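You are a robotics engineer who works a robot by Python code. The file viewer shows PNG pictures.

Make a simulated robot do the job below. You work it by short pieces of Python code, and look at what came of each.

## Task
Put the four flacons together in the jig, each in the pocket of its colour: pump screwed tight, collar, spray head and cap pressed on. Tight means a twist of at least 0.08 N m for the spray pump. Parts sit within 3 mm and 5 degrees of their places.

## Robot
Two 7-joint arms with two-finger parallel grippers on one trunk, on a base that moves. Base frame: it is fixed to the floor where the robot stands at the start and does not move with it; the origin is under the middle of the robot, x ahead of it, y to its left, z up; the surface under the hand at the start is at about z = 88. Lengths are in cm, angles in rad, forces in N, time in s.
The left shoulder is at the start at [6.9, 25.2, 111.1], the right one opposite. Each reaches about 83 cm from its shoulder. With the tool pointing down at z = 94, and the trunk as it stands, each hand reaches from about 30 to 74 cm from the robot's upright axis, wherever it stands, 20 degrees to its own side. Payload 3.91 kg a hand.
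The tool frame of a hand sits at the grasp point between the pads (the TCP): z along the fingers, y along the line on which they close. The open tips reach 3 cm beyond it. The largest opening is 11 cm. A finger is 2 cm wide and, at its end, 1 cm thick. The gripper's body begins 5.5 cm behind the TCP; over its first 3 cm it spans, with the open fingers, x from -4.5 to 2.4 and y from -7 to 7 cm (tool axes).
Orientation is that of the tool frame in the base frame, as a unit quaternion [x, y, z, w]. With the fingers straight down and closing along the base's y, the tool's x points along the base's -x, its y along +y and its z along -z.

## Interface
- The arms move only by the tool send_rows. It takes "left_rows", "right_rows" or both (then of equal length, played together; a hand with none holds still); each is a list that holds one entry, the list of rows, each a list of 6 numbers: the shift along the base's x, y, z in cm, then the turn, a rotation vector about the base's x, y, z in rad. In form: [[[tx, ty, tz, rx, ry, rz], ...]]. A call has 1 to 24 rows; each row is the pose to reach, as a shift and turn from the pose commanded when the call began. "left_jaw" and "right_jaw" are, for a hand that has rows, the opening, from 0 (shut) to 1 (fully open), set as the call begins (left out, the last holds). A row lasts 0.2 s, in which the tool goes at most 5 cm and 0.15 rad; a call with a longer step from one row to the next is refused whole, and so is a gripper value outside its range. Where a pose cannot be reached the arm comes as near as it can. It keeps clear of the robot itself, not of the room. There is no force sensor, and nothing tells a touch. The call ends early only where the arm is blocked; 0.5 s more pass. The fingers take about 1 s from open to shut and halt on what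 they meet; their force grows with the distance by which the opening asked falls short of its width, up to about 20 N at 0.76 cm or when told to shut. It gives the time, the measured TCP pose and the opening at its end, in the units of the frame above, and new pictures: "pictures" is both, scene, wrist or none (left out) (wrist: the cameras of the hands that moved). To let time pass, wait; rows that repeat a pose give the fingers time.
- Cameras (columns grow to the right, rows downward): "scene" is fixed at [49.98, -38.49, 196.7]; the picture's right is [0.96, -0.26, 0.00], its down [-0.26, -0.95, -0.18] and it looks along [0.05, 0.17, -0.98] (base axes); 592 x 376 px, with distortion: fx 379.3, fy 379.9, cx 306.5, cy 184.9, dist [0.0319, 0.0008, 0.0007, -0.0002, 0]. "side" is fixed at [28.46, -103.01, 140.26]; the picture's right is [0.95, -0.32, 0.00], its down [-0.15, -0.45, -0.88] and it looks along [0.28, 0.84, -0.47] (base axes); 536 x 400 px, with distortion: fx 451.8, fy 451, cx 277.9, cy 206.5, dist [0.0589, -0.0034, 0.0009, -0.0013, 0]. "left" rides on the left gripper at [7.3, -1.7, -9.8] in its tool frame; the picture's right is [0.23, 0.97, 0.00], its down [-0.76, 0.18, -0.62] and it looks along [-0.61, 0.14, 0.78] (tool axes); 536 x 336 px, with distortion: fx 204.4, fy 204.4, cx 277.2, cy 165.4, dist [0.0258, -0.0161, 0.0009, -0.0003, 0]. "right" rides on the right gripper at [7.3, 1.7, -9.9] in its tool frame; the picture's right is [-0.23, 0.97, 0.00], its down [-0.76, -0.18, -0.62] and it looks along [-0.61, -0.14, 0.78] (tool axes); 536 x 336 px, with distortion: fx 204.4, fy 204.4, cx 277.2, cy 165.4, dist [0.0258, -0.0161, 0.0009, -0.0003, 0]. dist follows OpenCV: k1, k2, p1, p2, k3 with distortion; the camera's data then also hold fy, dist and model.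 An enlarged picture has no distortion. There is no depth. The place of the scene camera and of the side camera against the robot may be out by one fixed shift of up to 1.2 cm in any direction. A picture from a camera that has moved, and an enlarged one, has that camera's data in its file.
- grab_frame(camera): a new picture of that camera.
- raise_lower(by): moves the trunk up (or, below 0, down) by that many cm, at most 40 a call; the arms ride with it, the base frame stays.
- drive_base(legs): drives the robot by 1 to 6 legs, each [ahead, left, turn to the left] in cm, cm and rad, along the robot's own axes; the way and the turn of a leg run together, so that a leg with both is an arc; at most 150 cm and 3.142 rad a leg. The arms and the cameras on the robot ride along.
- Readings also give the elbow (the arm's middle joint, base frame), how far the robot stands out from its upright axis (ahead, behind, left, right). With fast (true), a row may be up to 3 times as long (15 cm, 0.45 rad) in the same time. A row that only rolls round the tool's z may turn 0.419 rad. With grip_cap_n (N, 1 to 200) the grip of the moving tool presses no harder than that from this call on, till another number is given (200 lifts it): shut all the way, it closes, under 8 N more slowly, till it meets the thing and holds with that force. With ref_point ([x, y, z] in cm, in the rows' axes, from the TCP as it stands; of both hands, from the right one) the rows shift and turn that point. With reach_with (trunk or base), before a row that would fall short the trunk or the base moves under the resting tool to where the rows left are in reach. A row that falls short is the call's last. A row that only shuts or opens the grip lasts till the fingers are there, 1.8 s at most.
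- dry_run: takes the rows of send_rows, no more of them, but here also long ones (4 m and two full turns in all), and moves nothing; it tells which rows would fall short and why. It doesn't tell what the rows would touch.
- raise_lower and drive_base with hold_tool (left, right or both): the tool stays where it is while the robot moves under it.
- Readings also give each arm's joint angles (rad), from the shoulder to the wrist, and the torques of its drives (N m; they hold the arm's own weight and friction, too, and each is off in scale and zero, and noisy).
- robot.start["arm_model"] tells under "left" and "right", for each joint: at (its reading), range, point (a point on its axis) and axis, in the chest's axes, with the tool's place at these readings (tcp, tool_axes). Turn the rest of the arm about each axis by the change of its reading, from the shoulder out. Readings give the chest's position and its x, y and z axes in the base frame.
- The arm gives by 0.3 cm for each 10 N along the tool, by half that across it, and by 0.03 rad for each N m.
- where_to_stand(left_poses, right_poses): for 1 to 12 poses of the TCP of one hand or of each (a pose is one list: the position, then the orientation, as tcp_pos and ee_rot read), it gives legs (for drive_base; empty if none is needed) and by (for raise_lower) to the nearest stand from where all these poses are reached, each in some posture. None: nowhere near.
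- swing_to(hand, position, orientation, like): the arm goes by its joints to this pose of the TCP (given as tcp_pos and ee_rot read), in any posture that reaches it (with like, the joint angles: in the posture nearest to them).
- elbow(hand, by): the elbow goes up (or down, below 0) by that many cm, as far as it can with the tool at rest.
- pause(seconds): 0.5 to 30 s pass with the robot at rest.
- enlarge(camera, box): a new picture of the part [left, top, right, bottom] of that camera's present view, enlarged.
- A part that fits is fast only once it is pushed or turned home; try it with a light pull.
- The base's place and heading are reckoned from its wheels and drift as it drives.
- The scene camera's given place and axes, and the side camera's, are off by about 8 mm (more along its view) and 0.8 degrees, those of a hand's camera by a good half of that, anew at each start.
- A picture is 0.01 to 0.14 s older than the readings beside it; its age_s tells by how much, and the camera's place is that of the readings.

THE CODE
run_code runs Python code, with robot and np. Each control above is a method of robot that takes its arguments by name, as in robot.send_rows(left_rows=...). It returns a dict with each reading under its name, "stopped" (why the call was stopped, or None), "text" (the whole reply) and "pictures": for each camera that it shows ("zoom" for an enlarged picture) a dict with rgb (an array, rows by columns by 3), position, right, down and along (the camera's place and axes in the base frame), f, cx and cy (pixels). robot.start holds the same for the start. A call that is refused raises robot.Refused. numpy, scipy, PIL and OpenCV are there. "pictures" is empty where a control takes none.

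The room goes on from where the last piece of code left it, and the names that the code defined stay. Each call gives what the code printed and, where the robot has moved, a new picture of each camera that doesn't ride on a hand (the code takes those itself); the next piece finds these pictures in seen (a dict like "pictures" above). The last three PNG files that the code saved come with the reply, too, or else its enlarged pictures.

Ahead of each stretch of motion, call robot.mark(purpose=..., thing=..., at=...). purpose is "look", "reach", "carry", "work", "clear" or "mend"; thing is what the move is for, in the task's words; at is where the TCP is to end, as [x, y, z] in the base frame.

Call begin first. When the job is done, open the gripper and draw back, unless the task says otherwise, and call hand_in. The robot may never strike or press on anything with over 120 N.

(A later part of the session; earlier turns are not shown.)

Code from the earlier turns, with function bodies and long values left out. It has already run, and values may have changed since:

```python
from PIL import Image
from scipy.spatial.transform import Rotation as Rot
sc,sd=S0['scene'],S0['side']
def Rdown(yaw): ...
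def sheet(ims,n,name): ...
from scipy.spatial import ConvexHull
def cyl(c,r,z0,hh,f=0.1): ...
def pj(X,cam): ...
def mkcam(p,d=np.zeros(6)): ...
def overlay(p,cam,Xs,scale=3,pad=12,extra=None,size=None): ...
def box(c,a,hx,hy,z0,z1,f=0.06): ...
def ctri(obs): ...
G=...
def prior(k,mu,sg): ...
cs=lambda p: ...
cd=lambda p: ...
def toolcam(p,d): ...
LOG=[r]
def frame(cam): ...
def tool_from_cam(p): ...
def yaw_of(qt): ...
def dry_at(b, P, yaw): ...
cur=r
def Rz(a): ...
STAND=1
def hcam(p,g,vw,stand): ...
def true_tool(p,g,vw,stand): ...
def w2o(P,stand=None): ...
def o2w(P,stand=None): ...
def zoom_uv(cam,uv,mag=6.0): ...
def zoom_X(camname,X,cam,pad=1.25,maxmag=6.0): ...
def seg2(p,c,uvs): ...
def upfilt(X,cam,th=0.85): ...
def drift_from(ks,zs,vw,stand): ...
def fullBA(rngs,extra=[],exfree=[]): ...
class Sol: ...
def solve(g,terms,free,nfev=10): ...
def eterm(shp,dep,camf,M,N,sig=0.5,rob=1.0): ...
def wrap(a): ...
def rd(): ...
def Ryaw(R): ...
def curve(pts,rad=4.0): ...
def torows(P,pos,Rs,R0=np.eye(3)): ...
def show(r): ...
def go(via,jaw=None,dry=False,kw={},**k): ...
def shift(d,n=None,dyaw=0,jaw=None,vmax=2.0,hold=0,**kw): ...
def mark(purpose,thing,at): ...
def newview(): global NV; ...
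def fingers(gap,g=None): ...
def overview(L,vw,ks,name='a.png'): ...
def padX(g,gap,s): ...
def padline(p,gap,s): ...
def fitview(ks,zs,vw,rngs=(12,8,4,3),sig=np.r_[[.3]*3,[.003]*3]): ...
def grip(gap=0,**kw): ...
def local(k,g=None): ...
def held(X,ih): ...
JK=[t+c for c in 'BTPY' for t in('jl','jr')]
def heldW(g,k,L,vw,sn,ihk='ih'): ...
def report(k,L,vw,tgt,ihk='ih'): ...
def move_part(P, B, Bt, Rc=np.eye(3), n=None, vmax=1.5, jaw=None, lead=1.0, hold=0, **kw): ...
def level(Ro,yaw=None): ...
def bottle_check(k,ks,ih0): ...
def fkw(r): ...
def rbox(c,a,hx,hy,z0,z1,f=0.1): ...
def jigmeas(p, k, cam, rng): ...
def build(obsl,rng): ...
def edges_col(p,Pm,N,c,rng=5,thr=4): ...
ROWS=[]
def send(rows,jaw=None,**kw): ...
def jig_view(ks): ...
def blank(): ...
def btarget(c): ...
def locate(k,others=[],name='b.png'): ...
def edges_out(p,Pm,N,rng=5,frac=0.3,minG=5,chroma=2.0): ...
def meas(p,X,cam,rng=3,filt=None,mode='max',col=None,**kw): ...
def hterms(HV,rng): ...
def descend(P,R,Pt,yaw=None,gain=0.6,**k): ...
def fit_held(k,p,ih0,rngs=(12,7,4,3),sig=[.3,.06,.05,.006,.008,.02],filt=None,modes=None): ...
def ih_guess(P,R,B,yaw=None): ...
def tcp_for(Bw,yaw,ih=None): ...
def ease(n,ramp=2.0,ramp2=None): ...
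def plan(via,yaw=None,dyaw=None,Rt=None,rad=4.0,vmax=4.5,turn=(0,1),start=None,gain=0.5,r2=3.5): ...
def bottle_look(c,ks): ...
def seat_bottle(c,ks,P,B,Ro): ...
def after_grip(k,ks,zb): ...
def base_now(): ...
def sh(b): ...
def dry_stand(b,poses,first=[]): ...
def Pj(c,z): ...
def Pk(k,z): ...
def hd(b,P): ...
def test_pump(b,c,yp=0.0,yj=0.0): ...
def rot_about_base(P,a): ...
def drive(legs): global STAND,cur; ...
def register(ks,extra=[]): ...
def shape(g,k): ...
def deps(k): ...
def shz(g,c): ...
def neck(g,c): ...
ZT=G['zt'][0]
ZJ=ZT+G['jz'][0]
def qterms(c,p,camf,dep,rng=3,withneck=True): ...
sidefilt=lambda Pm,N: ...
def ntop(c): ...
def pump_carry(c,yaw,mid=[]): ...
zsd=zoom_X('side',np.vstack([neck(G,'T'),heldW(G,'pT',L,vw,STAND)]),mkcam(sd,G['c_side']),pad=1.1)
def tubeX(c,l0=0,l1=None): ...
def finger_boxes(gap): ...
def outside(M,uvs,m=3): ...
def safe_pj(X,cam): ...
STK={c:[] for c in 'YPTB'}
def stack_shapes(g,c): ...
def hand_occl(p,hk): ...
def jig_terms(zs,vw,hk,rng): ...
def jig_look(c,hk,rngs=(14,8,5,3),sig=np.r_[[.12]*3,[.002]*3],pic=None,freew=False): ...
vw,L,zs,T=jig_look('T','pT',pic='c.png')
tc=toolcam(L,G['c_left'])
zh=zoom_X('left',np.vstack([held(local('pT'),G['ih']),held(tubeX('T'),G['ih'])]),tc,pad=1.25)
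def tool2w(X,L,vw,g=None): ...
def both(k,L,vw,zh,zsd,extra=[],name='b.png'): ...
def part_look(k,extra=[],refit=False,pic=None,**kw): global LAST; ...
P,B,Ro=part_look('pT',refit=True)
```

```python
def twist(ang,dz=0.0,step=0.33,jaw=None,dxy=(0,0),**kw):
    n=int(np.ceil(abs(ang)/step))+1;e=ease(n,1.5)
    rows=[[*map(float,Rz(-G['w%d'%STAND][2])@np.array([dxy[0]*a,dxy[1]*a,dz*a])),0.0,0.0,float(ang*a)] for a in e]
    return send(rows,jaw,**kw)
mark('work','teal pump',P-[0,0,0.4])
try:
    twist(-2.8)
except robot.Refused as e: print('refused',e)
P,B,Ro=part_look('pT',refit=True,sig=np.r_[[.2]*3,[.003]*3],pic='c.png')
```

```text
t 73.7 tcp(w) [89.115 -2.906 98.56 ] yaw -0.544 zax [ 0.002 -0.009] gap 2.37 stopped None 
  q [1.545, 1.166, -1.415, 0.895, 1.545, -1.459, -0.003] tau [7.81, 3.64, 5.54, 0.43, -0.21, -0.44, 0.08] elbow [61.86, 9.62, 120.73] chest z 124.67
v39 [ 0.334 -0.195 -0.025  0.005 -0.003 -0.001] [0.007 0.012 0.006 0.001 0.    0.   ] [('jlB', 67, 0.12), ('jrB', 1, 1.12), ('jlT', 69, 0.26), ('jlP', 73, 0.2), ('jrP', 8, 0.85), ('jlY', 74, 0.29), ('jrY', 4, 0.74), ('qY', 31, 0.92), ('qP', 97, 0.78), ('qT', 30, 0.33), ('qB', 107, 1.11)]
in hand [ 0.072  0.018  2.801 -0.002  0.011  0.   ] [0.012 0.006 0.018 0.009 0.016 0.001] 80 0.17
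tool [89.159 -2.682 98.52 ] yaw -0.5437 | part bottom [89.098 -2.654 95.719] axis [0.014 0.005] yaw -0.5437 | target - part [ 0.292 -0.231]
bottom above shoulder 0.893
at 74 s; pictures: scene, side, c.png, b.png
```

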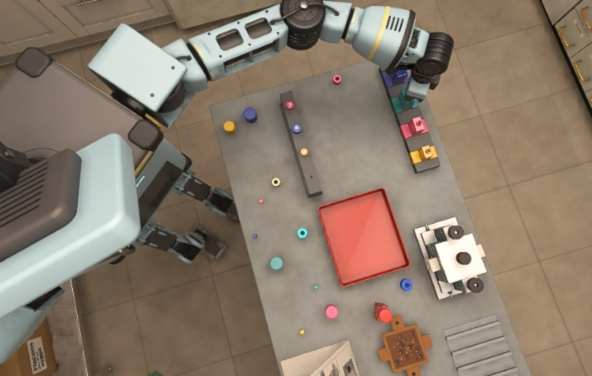

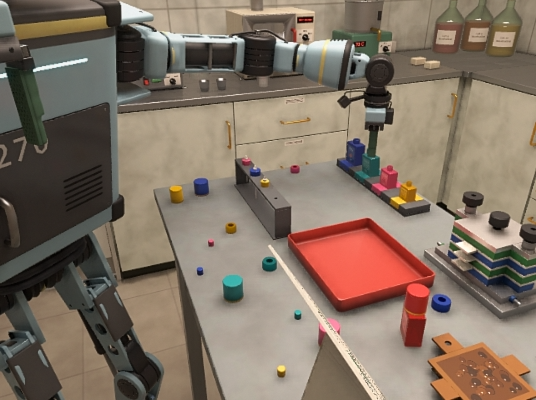

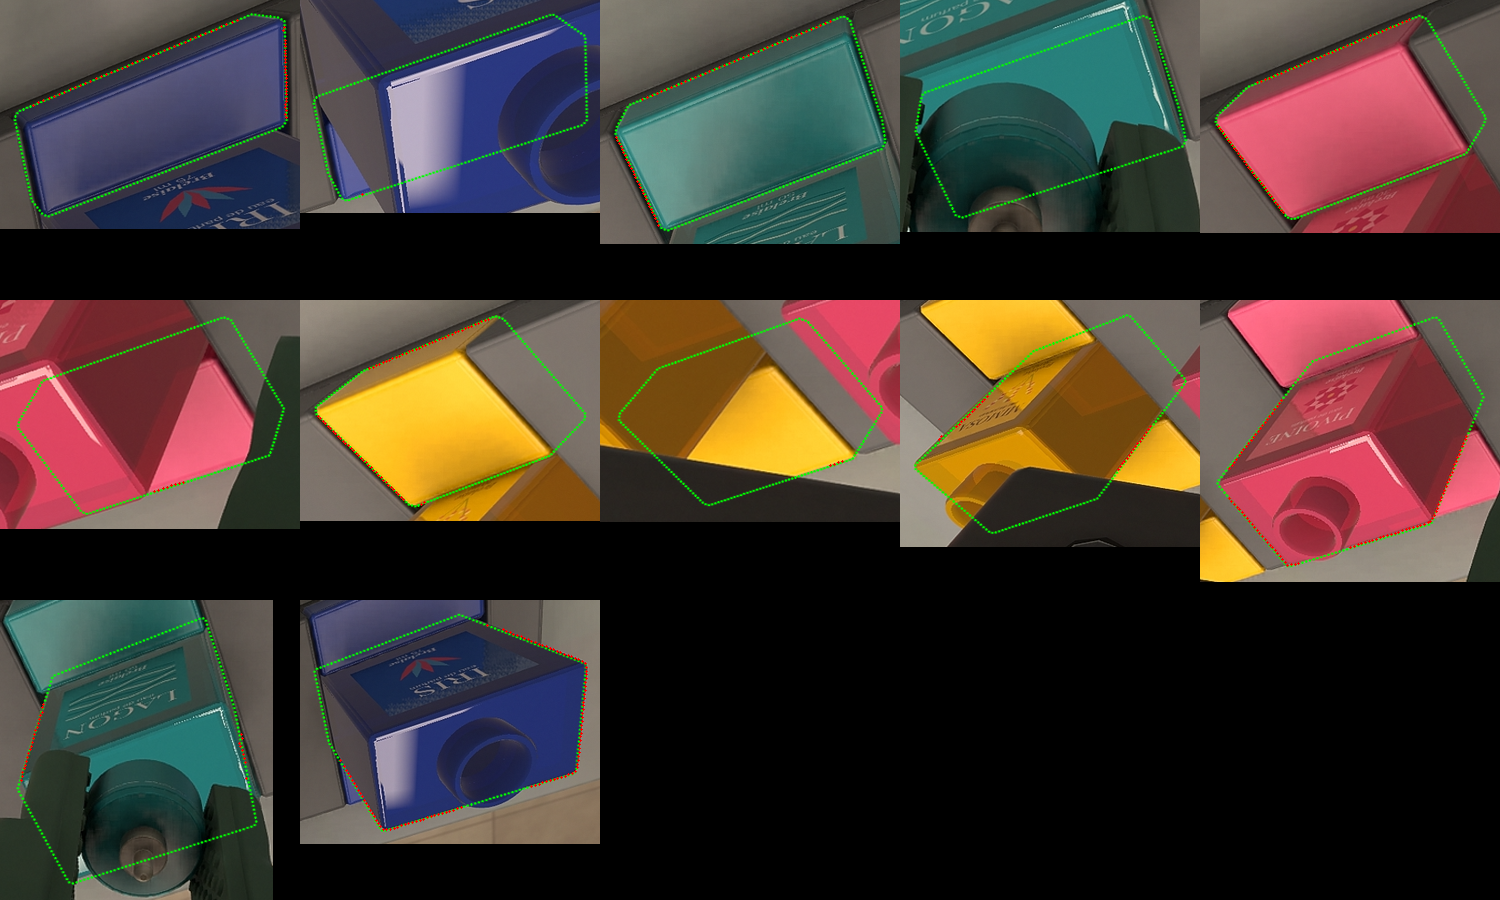

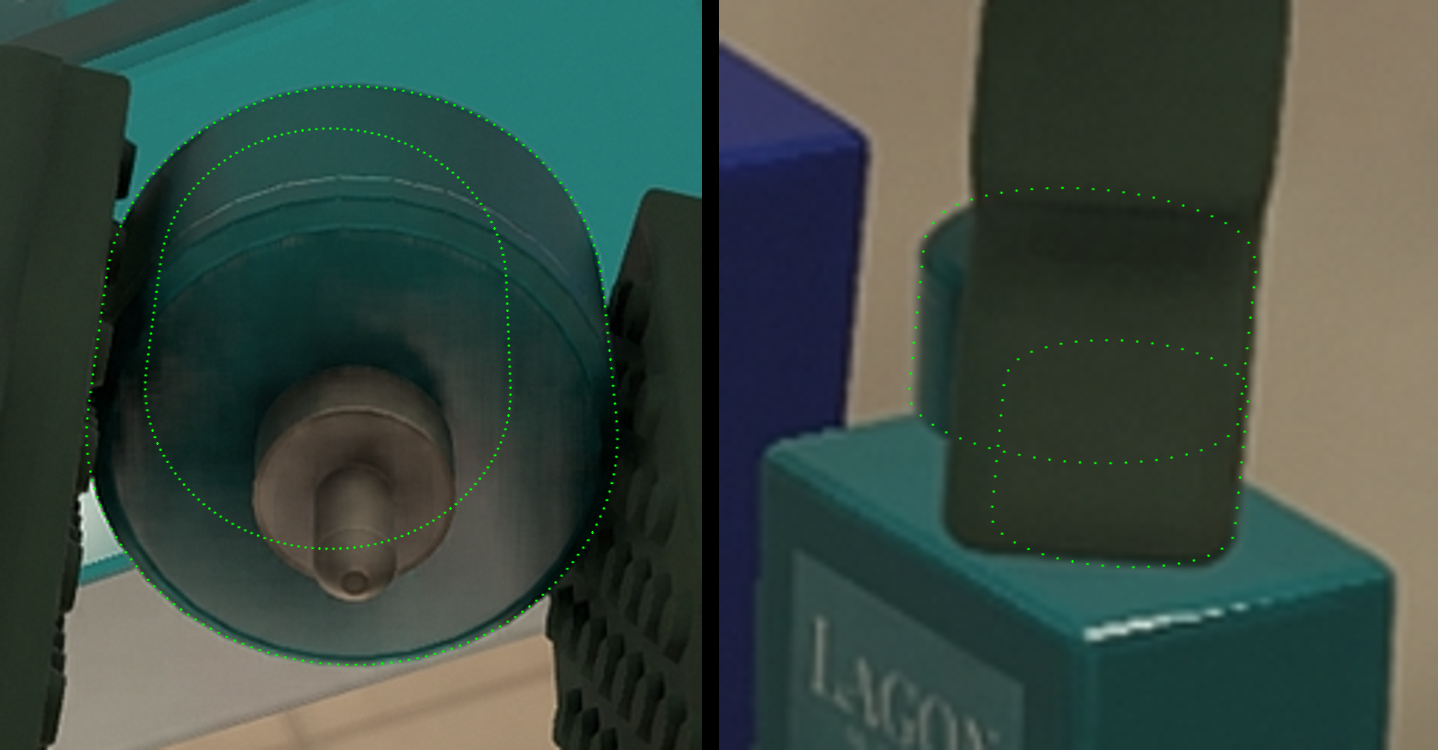

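```python
RS=zoom_X('side',np.array([[66,-58.3,87.7],[66,-58.3,97.5]]),mkcam(sd,G['c_side']),pad=1.3)
RC=zoom_uv('scene',(383,312))
sheet([Image.fromarray(RS['rgb']).resize((804,594),Image.BICUBIC),Image.fromarray(RC['rgb']).resize((888,570),Image.BICUBIC)],2,'a.png')
zq=zoom_X('side',np.vstack([shape(G,'qT'),shape(G,'qT')+[0,0,3]]),mkcam(sd,G['c_side']),pad=1.0)
vw,L,zh,zsd=LAST
zq2=zoom_X('left',shape(G,'qT'),hcam(L,G,vw,STAND),pad=1.1)
sheet([overlay(zq,cd(zq),[shape(G,'qT'),shape(G,'jlT'),shape(G,'jrT')],size=800,pad=30),overlay(zq2,hcam(zq2,G,vw,STAND),[shape(G,'qT')],size=800,pad=30)],2,'b.png')
```

```text
at 74 s; pictures: a.png, b.png
```

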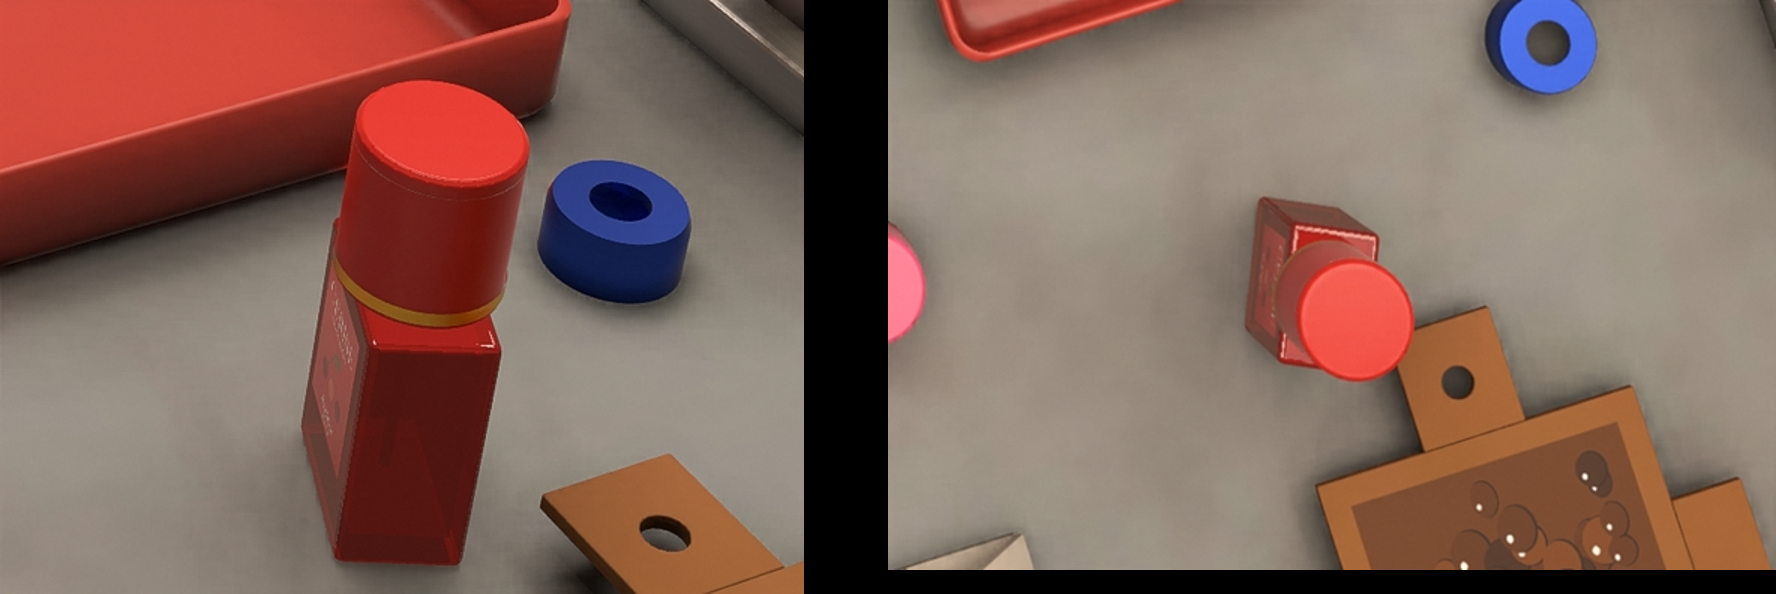

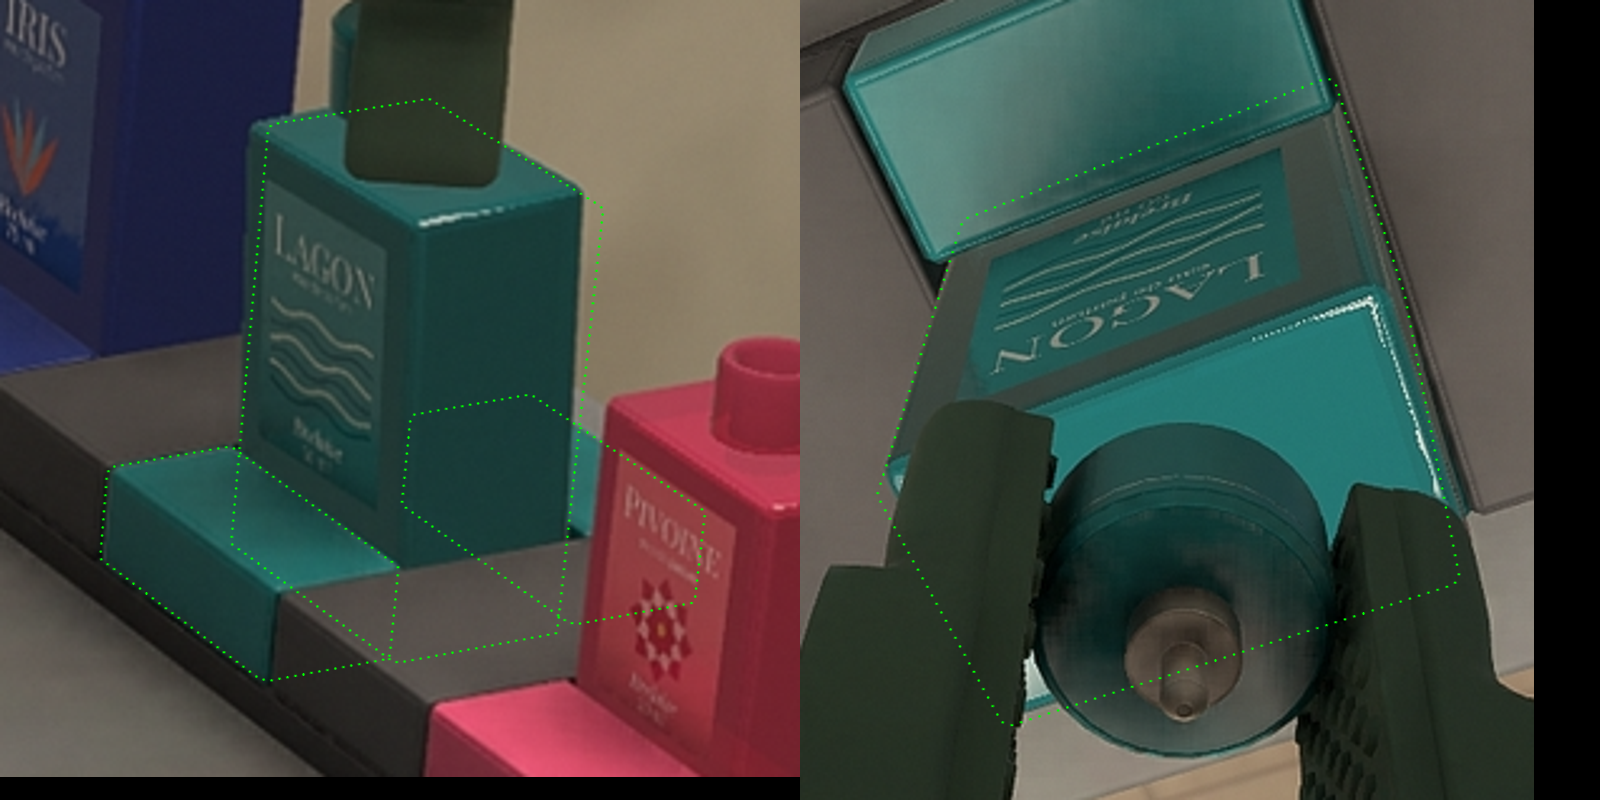

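```python
def posed(X,ps): return X@(Rz(ps[5])@Rot.from_rotvec([0,0,0]).as_matrix()).T@Rot.from_rotvec([ps[3],ps[4],0]).as_matrix().T+ps[:3]
def fit_bottle6(c,views,hk,ps0=None,rngs=(12,8,5,3),name='b.png'):
    zf=ZT+G['zf'][0];G['ps']=np.r_[G['q'+c][:2],zf,0,0,G['q'+c][2]] if ps0 is None else np.array(ps0,float);mu=np.r_[G['q'+c][:2],zf,0,0,G['q'+c][2]];X0=local('b'+c)
    for rng in rngs:
        T=[];ims=[]
        for p,cam,oc in views:
            X=posed(X0,G['ps']);Xu=X.copy();Xu[:,2]=np.maximum(Xu[:,2],ZJ+0.4);Eu=ConvexHull(pj(Xu,cam)).equations
            M,N=meas(p,X,cam,rng,lambda Pm,N:((Pm@Eu[:,:2].T+Eu[:,2]).max(1)<0.5),mode='col' if rng>3 else 'max',col=c);ok=outside(M,oc,4);M,N=M[ok],N[ok]
            T.append(eterm(lambda g:posed(X0,g['ps']),['ps'],lambda g,cam=cam:cam,M,N,rob=1.0 if rng<6 else 3));ims.append((p,cam,M))
        s,sv=solve(G,T+[prior('ps',mu,np.array([.12,.12,.2,.05,.05,.05]))],['ps'])
    print('bottle',G['ps']-mu,sv['ps']);sheet([overlay(p,cam,[posed(X0,G['ps'])],size=700,pad=20,extra=M) for p,cam,M in ims],2,name);return G['ps']
def side_occl(p,L,vw,hk):
    cam=cd(p);Xs=finger_boxes(cur['left_finger_gap'])+([held(local(hk),G['ih'])] if hk else []);return [pj(tool2w(X,L,vw),cam) for X in Xs]
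ps=fit_bottle6('T',[(zq,cd(zq),side_occl(zq,L,vw,'pT')),(zq2,hcam(zq2,G,vw,STAND),hand_occl(zq2,'pT'))],'pT',ps0=np.r_[G['qT'][:2],ZT+G['zf'][0]+.1,-0.025,-0.035,G['qT'][2]])
Sx=posed(np.array([[0,0,G['dbT'][2]],[0,0,G['dbT'][2]+1]]),ps);ax=Sx[1]-Sx[0];print('shoulder',Sx[0],ax,'ring above shoulder',(B-Sx[0])@ax,'off axis',(B-Sx[0])-((B-Sx[0])@ax)*ax)
# red sample
G['red']=np.array([65.8,-58.2,-0.42,1.27,1.98,5.8,1.63,6.0,3.6])
rb=lambda g:box(g['red'][:2],g['red'][2],g['red'][3],g['red'][4],ZT,ZT+g['red'][5],0.07);rc=lambda g:cyl(g['red'][:2],g['red'][6],ZT+g['red'][7],g['red'][8],0.12)
u15=lambda u,v:((u+.5)/1.5-.5,(v+.5)/1.5-.5)
print('top',ctri([(u15(442,133),cd(RS)),(u15(1355-888,320),cs(RC))]),'shoulder corner',ctri([(u15(369,345),cd(RS)),(u15(1279-888,362),cs(RC))]),'foot',ctri([(u15(335,560),cd(RS)),(u15(1246-888,328),cs(RC))]))
sheet([overlay(RS,cd(RS),[rb(G),rc(G)],size=700,pad=20),overlay(RC,cs(RC),[rb(G),rc(G)],size=700,pad=20)],2,'c.png')
```

```text
bottle [-0.006  0.281 -0.015  0.028 -0.001 -0.052] [0.013 0.011 0.026 0.003 0.003 0.008]
shoulder [89.376 -2.786 94.808] [-0.001 -0.028  1.   ] ring above shoulder 0.9067529486032377 off axis [-0.277  0.158  0.004]
top (array([ 65.918, -58.414,  97.172]), [0.001, 0.001]) shoulder corner (array([ 64.001, -59.749,  93.463]), [0.034, 0.034]) foot (array([ 64.039, -59.76 ,  87.757]), [0.023, 0.023])
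at 74 s; pictures: b.png, c.png
```

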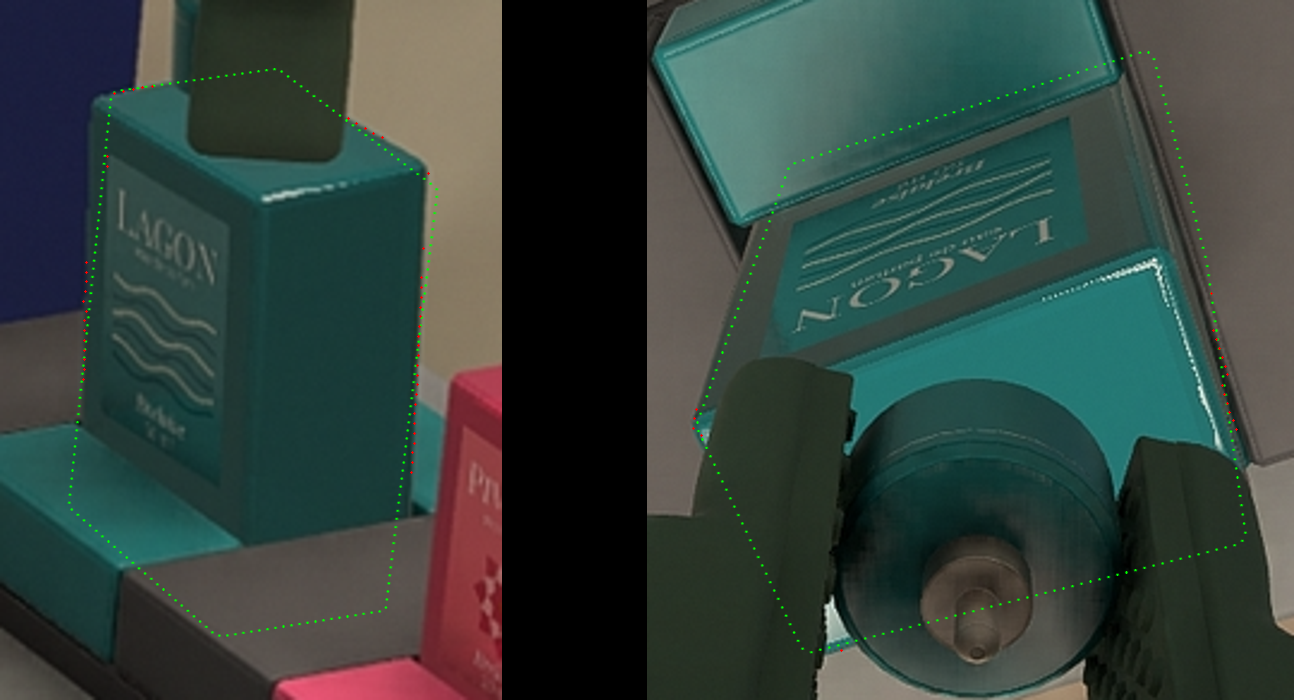

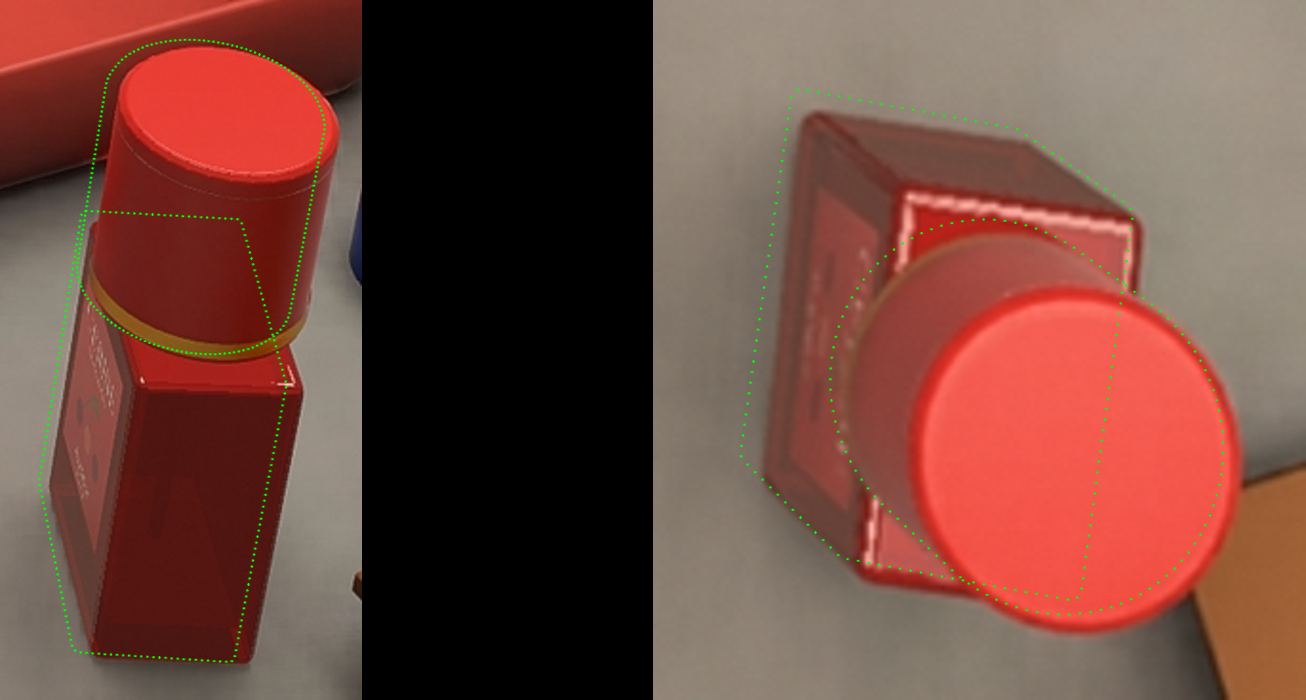

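```python
def cmd_track(verbose=False):
    rowmap={id(r):rows for rows,r in ROWS};i0=[i for i,r in enumerate(LOG) if id(r) in rowmap][0]
    C=np.eye(3);D=np.zeros(3);rec=[];seg_=0
    for i in range(i0,len(LOG)):
        r=LOG[i]
        if id(r) in rowmap: w=np.array(rowmap[id(r)][-1]);C=Rot.from_rotvec(w[3:]).as_matrix()@C;D=D+w[:3]
        else: C=Rz(r['robot x, y, heading'][2]-LOG[i-1]['robot x, y, heading'][2])@C;seg_+=1;D=np.zeros(3)
        rec.append((C.copy(),D.copy(),Rot.from_quat(r['left_ee_rot']).as_matrix(),np.array(r['left_tcp_pos']),seg_,r['time']))
    Cn=rec[-1][0];E=np.array([(Cn@c.T@R)[:2,2] for c,_,R,_,_,_ in rec]);tz=np.median(E[-40:],0)
    if verbose:
        off={s:np.median([p-d for _,d,_,p,s_,_ in rec if s_==s],0) for s in range(seg_+1)}
        for (c,d,R,p,s,t),e in zip(rec,E):
            zc=c@Cn.T@np.r_[tz,-1];print(t,'pos err',p-d-off[s],'cmd tilt',np.round(zc[:2]*1000),'read-cmd',np.round((R[:2,2]-zc[:2])*1000))
    return tz
print(cmd_track(True))
for r_ in LOG[-4:]:
    P_,R_=fkw(r_);print('fk',P_,round(Ryaw(R_),4),R_[:2,2])
```

```text
18.4 pos err [ 0.04  -0.047  0.161] cmd tilt [-4.  1.] read-cmd [-2.  3.]
19.5 pos err [-0.038 -0.046  0.046] cmd tilt [-4.  1.] read-cmd [-2.  3.]
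20.5 pos err [0.022 0.054 0.143] cmd tilt [-4.  1.] read-cmd [6. 1.]
21.1 pos err [-0.168  0.144  0.093] cmd tilt [-4.  1.] read-cmd [6. 1.]
23.8 pos err [-0.113  0.006 -0.022] cmd tilt [-4.  4.] read-cmd [2. 6.]
25.0 pos err [-0.185  0.049  0.   ] cmd tilt [-3. -2.] read-cmd [-0. -1.]
26.1 pos err [-0.135  0.059  0.   ] cmd tilt [-3. -2.] read-cmd [-0. -1.]
29.0 pos err [ 0.032 -0.01   0.041] cmd tilt [-0. -2.] read-cmd [-2.  4.]
30.3 pos err [-0.042  0.007 -0.102] cmd tilt [-0. -2.] read-cmd [-2.  2.]
31.4 pos err [ 0.018  0.027 -0.014] cmd tilt [-0. -2.] read-cmd [2. 2.]
32.0 pos err [-0.002  0.037 -0.034] cmd tilt [-0. -2.] read-cmd [2. 2.]
36.1 pos err [ 0.084  0.135 -0.246] cmd tilt [-1.  1.] read-cmd [-6.  0.]
37.4 pos err [ 0.014 -0.006  0.058] cmd tilt [ 1. -1.] read-cmd [ 3. -1.]
37.9 pos err [ 0.014 -0.026  0.048] cmd tilt [ 1. -1.] read-cmd [ 3. -1.]
41.9 pos err [ 0.067 -0.175  0.028] cmd tilt [-0. -1.] read-cmd [ 0. -1.]
43.4 pos err [-0.123 -0.03  -0.099] cmd tilt [-0. -1.] read-cmd [ 2. -1.]
44.3 pos err [ 0.177 -0.1   -0.033] cmd tilt [-0. -1.] read-cmd [ 2. -3.]
44.8 pos err [0.007 0.1   0.007] cmd tilt [-0. -1.] read-cmd [ 2. -3.]
48.2 pos err [-0.153 -0.065 -0.295] cmd tilt [-1.  2.] read-cmd [-1. -1.]
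49.5 pos err [ 0.002 -0.139 -0.099] cmd tilt [1. 1.] read-cmd [-3. -0.]
50.0 pos err [ 0.002 -0.139 -0.089] cmd tilt [1. 1.] read-cmd [-1. -1.]
53.4 pos err [-0.036 -0.168 -0.035] cmd tilt [0. 1.] read-cmd [-0.  1.]
55.2 pos err [-0.026  0.074  0.052] cmd tilt [0. 1.] read-cmd [-0. -3.]
56.0 pos err [-0.086 -0.076  0.183] cmd tilt [0. 1.] read-cmd [-0. -7.]
57.5 pos err [-0.016  0.084  0.083] cmd tilt [0. 1.] read-cmd [4. 3.]
60.5 pos err [ 0.013  0.098 -0.047] cmd tilt [-1. -2.] read-cmd [ 4. -1.]
62.1 pos err [ 0.005  0.12  -0.115] cmd tilt [-0. -2.] read-cmd [0. 2.]
63.2 pos err [0.    0.    0.001] cmd tilt [-0.  0.] read-cmd [-1.  1.]
64.8 pos err [-0.05   0.     0.001] cmd tilt [-0.  0.] read-cmd [-3.  0.]
68.1 pos err [-0.097  0.131 -0.207] cmd tilt [0. 1.] read-cmd [ 4. -6.]
69.8 pos err [ 0.068 -0.027 -0.034] cmd tilt [0. 1.] read-cmd [ 4. -6.]
71.2 pos err [-0.026 -0.123  0.34 ] cmd tilt [0. 1.] read-cmd [ 4. -6.]
73.7 pos err [0.024 0.077 0.   ] cmd tilt [-0. -1.] read-cmd [ 2. -8.]
[-0.    -0.001]
fk [ 89.408  -2.869 105.516] 2.2566 [ 0.003 -0.001]
fk [89.242 -3.172 99.604] 2.257 [0.003 0.001]
fk [89.115 -2.831 98.87 ] 2.254 [ 0.005 -0.004]
fk [89.037 -3.028 98.708] -0.5427 [ 0.002 -0.01 ]
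at 74 s; pictures: none, as the robot has not moved
```

```python
AX=np.array([-0.11,0.06])
def twist(ang,dz=0.0,dxy=(0,0),dz0=0.0,step=0.33,jaw=None,**kw):
    R=Rdown(Ryaw(rd()[1]));ew=R@np.r_[G['ih'][:2]-AX,0];Rw=Rz(-G['w%d'%STAND][2])
    def mk(step):
        n=int(np.ceil(abs(ang)/step))+1;e=ease(n,1.5);rows=[]
        for i,a in enumerate(e):
            s=min(1,(i+1)/2);d=np.r_[np.array(dxy)*s,dz0*s+dz*a]+ew-Rz(ang*a)@ew;rows.append([*map(float,Rw@d),0.0,0.0,float(ang*a)])
        return rows
    try: return send(mk(step),jaw,**kw)
    except robot.Refused as e:
        print('refused:',str(e)[:200]);return send(mk(step),jaw,fast=True,**kw)
mark('work','teal pump',np.r_[G['qT'][:2],P[2]-0.25])
twist(-2.8,dz=-0.12,dxy=G['qT'][:2]-B[:2],dz0=-0.1,jaw=0,grip_cap_n=20)
P,B,Ro=part_look('pT',refit=True,sig=np.r_[[.2]*3,[.003]*3]);vw,L,zh,zsd=LAST
zq=zoom_X('side',np.vstack([shape(G,'qT'),shape(G,'qT')+[0,0,3]]),mkcam(sd,G['c_side']),pad=1.0);zq2=zoom_X('left',shape(G,'qT'),hcam(L,G,vw,STAND),pad=1.1)
sheet([overlay(zq,cd(zq),[shape(G,'qT')],size=700,pad=30),overlay(zq2,hcam(zq2,G,vw,STAND),[shape(G,'qT')],size=700,pad=30)],2,'c.png')
```

```text
refused: row 2 steps farther than a row can; nothing moved
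t 76.0 tcp(w) [88.988 -3.088 98.44 ] yaw 2.943 zax [0.    0.004] gap 2.34 stopped None 
  q [1.532, 1.155, -1.401, 0.892, 1.527, -1.466, -2.794] tau [8.97, 3.15, 6.25, 1.93, -0.02, -0.13, 0.02] elbow [61.95, 9.57, 120.4] chest z 124.68
v40 [-0.291 -0.408 -0.338 -0.009  0.002 -0.004] [0.005 0.009 0.004 0.    0.    0.   ] [('jlB', 8, 0.09), ('jrB', 73, 0.31), ('jrT', 112, 0.21), ('jlP', 14, 0.15), ('jrP', 80, 0.5), ('jlY', 45, 0.16), ('jrY', 81, 0.65), ('qY', 86, 1.21), ('qP', 104, 0.62), ('qT', 31, 0.5), ('qB', 75, 0.47)]
in hand [ 0.066  0.022  2.83  -0.001  0.027  0.   ] [0.014 0.007 0.017 0.01  0.015 0.001] 110 0.13
tool [89.363 -2.855 98.298] yaw 2.9461 | part bottom [89.399 -2.886 95.467] axis [-0.018  0.003] yaw 2.9461 | target - part [-0.009  0.001]
bottom above shoulder 0.642
at 76 s; pictures: scene, side, b.png, c.png
```

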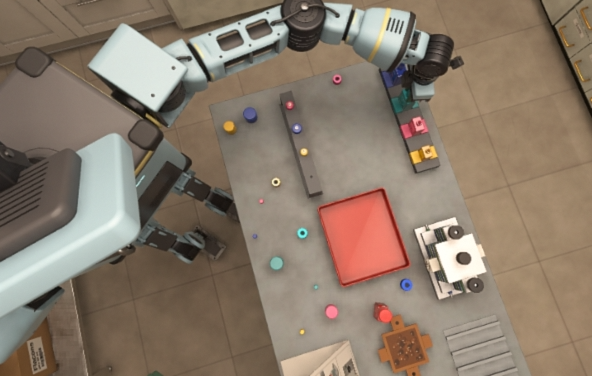

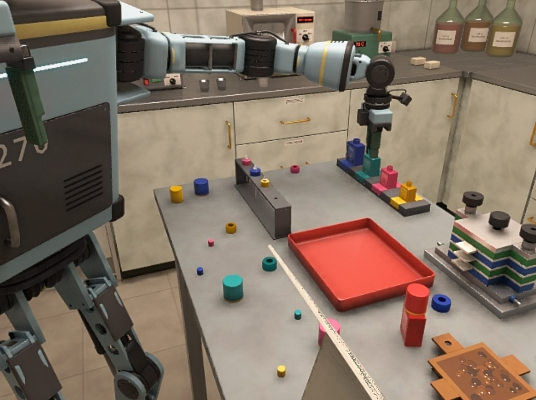

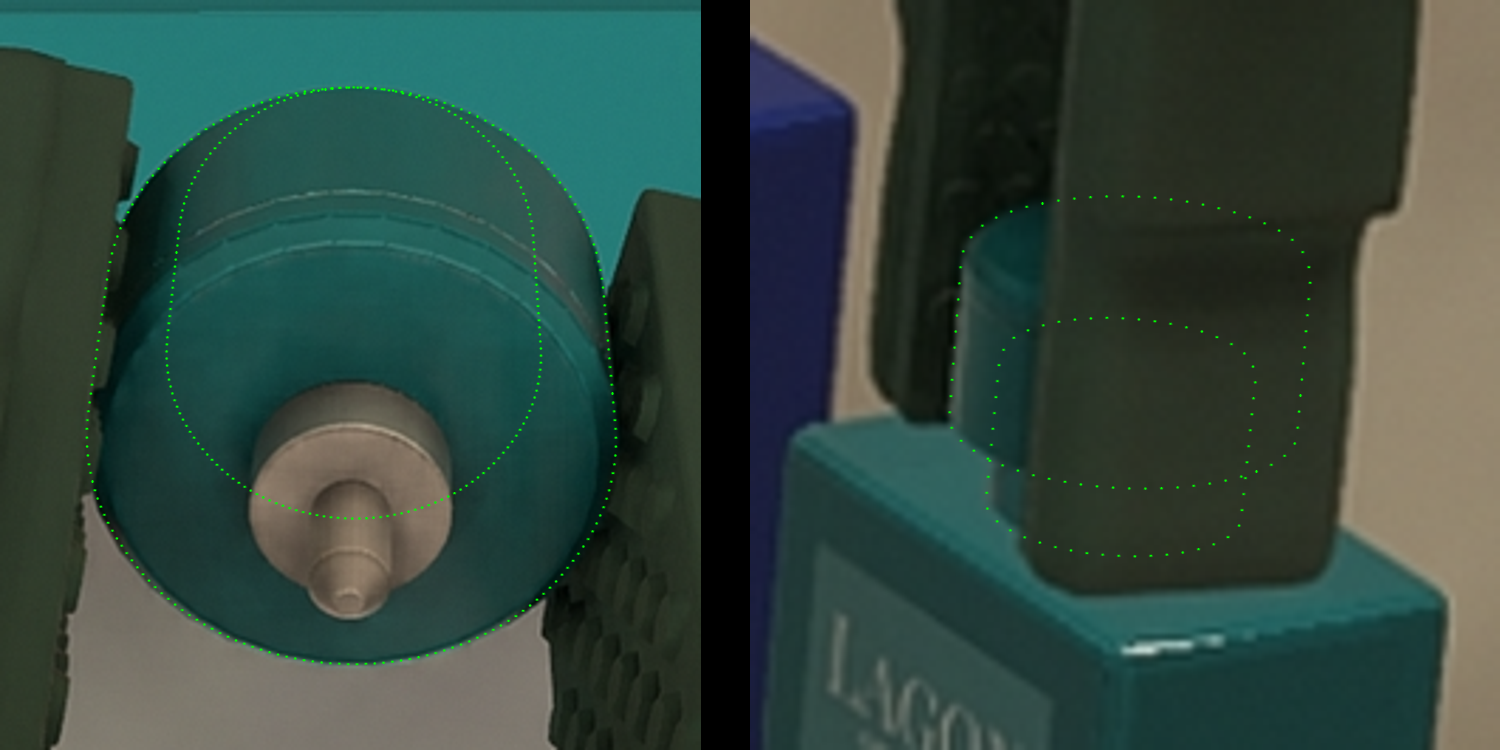

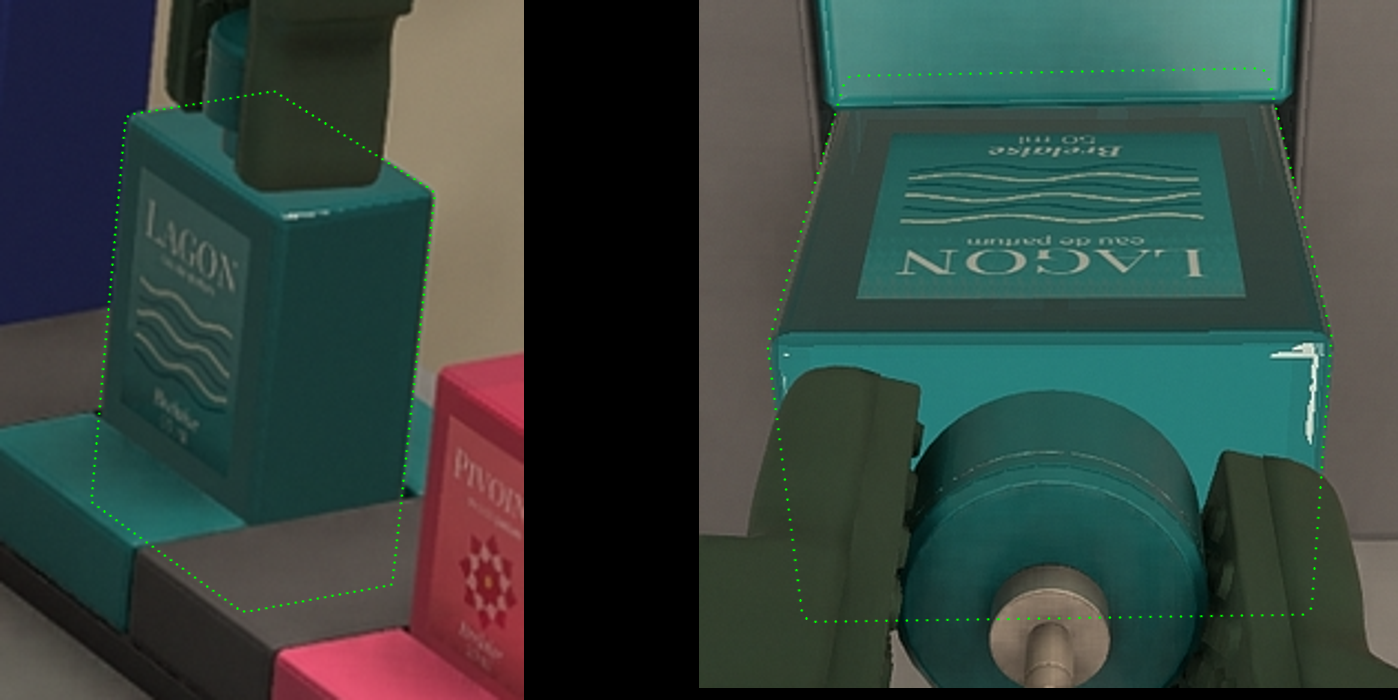

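```python
PITCH=0.27
def rewind(c,P,zb,j7=2.85,up=0.25):
    R=Rdown(Ryaw(rd()[1]));A=P+R@np.r_[AX,0];d=np.r_[G['q'+c][:2]-A[:2],zb+up+3-P[2]];ang=j7-cur['left_joint angles'][6];Rw=Rz(-G['w%d'%STAND][2])
    grip(2*G['dp'+c][0]+1.3)
    n=int(np.ceil(abs(ang)/0.42))+1;e=ease(n,1.5)
    send([[*map(float,Rw@(d*min(1,2*a))),0.0,0.0,float(ang*a)] for a in e],fast=True)
    G['ih']=np.array([AX[0],0.015,3+up,0,0,0])
rewind('T',P,B[2])
grip(0)
P,B,Ro=part_look('pT',refit=True,sig=np.r_[[.2]*3,[.003]*3])
```

```text
t 76.5 tcp(w) [88.999 -3.158 98.11 ] yaw 2.941 zax [0.    0.002] gap 3.76 stopped None 
  q [1.531, 1.157, -1.401, 0.894, 1.529, -1.463, -2.796] tau [10.59, 3.84, 7.52, 0.74, -0.11, -0.01, 0.06] elbow [61.71, 9.63, 120.78] chest z 124.68
t 80.6 tcp(w) [89.157 -3.046 98.61 ] yaw 2.306 zax [-0.002  0.005] gap 3.76 stopped None 
  q [1.552, 1.161, -1.405, 0.894, 1.527, -1.478, 2.85] tau [9.43, 3.12, 8.21, 1.45, 0.0, 0.06, 0.14] elbow [62.18, 9.55, 120.66] chest z 124.46
t 81.2 tcp(w) [89.157 -3.056 98.61 ] yaw 2.306 zax [-0.002  0.005] gap 2.32 stopped None 
  q [1.552, 1.161, -1.405, 0.894, 1.527, -1.477, 2.85] tau [9.93, 3.14, 7.92, 1.16, -0.06, -0.04, 0.01] elbow [62.18, 9.55, 120.66] chest z 124.46
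v41 [-0.448 -0.249 -0.071 -0.008  0.003  0.002] [0.017 0.017 0.008 0.001 0.001 0.   ] [('jrB', 64, 0.08), ('jlT', 5, 0.29), ('jrT', 64, 0.07), ('jlP', 41, 0.12), ('jrP', 20, 0.06), ('qP', 102, 0.66), ('qT', 30, 0.1), ('qB', 22, 0.12)]
in hand [-0.     0.042  3.227 -0.004 -0.004 -0.   ] [0.013 0.008 0.019 0.009 0.016 0.001] 84 0.14
tool [89.428 -2.869 98.642] yaw 2.306 | part bottom [89.366 -2.882 95.416] axis [ 0.01 -0.01] yaw 2.306 | target - part [ 0.024 -0.003]
bottom above shoulder 0.59
at 81 s; pictures: scene, side, b.png
```

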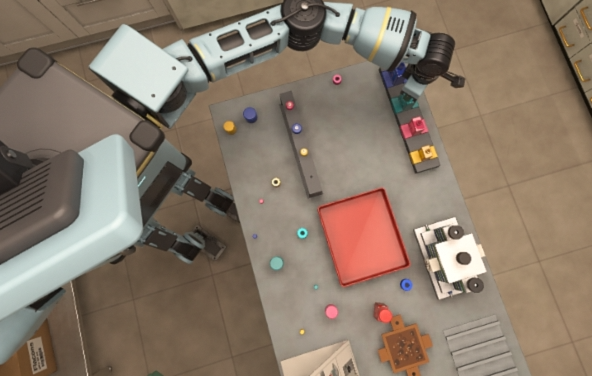

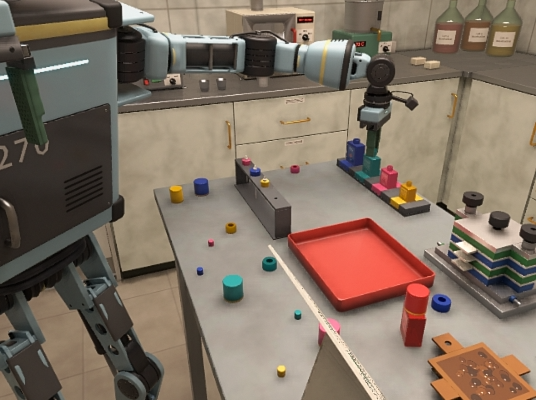

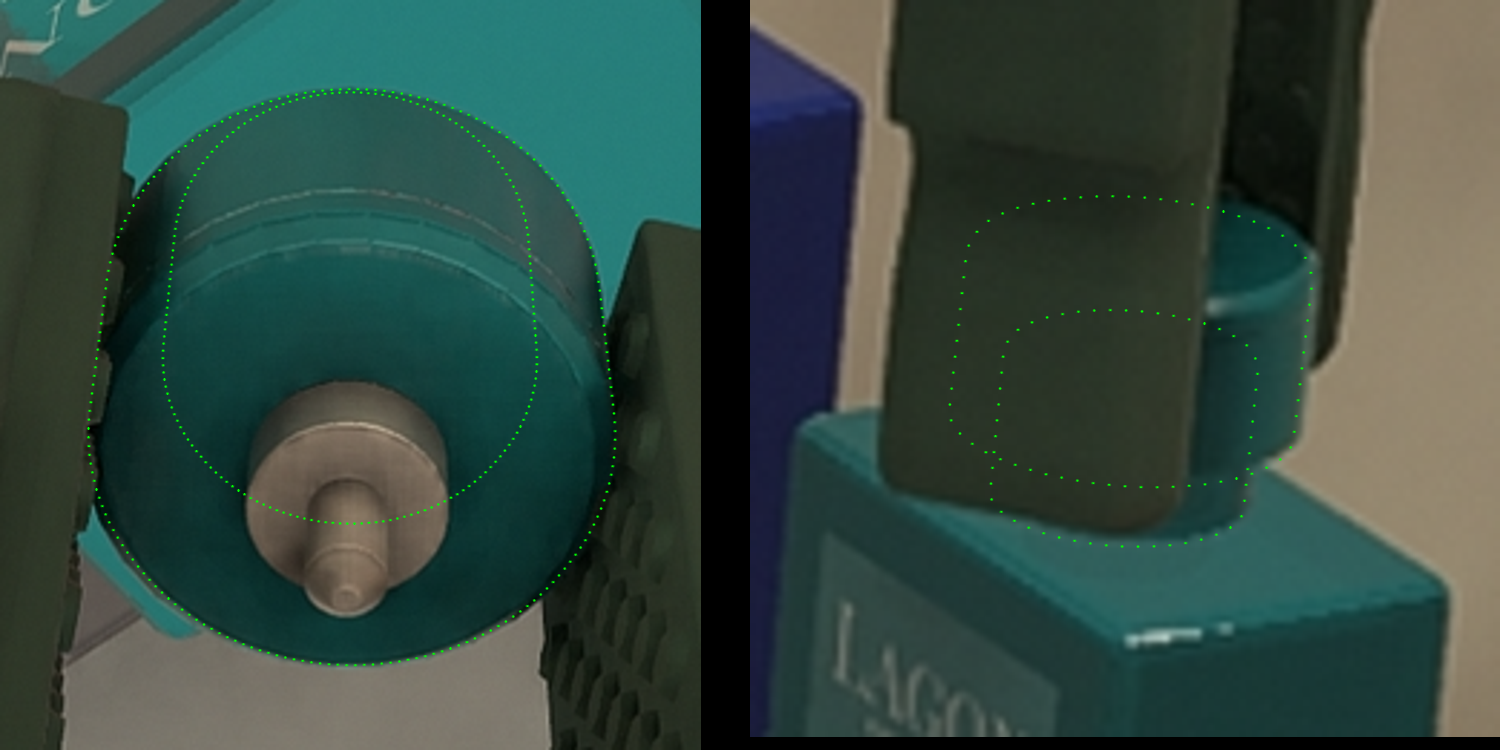

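```python
def twist(ang,dz=0.0,dxy=(0,0),dz0=0.0,step=0.38,jaw=None,**kw):
    R=Rdown(Ryaw(rd()[1]));ew=R@np.r_[G['ih'][:2]-AX,0];Rw=Rz(-G['w%d'%STAND][2])
    n=int(np.ceil(abs(ang)/step))+1;e=ease(n,1.5);rows=[]
    for i,a in enumerate(e):
        s=min(1,(i+1)/2);d=np.r_[np.array(dxy)*s,dz0*s+dz*a]+ew-Rz(ang*a)@ew;rows.append([*map(float,Rw@d),0.0,0.0,float(ang*a)])
    return send(rows,jaw,fast=True,**kw)
twist(-5.68,dz=-0.26,dxy=G['qT'][:2]-B[:2])
P,B,Ro=part_look('pT',refit=True,sig=np.r_[[.3]*3,[.004]*3]);vw,L,zh,zsd=LAST
def bottle_pics(c,name='c.png'):
    vw,L,zh,zsd=LAST;zq=zoom_X('side',np.vstack([shape(G,'q'+c),shape(G,'q'+c)+[0,0,3]]),mkcam(sd,G['c_side']),pad=1.0);zq2=zoom_X('left',shape(G,'q'+c),hcam(L,G,vw,STAND),pad=1.1)
    sheet([overlay(zq,cd(zq),[shape(G,'q'+c),shape(G,'jl'+c)],size=600,pad=30),overlay(zq2,hcam(zq2,G,vw,STAND),[shape(G,'q'+c)],size=600,pad=30)],2,name)
bottle_pics('T')
```

```text
t 84.8 tcp(w) [89.038 -3.087 98.47 ] yaw 2.905 zax [-0.002  0.002] gap 2.32 stopped None 
  q [1.578, 1.162, -1.461, 0.895, 1.555, -1.457, -2.831] tau [10.4, 2.47, 8.21, 1.35, -0.09, -0.26, 0.08] elbow [61.89, 9.75, 120.94] chest z 124.44
v42 [-0.348 -0.398 -0.217 -0.01   0.002 -0.002] [0.006 0.009 0.004 0.    0.    0.   ] [('jlB', 9, 0.23), ('jrB', 74, 0.22), ('jrT', 107, 0.31), ('jlP', 13, 0.55), ('jrP', 80, 0.47), ('jlY', 45, 0.26), ('jrY', 82, 0.58), ('qY', 75, 1.05), ('qP', 104, 0.5), ('qT', 26, 0.4), ('qB', 70, 0.49)]
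in hand [ 0.039  0.024  3.178 -0.001  0.019  0.   ] [0.013 0.007 0.018 0.01  0.015 0.001] 110 0.15
tool [89.449 -2.884 98.38 ] yaw 2.9079 | part bottom [89.45  -2.912 95.202] axis [-0.009  0.002] yaw 2.9079 | target - part [-0.06   0.027]
bottom above shoulder 0.377
at 85 s; pictures: scene, side, b.png, c.png
```

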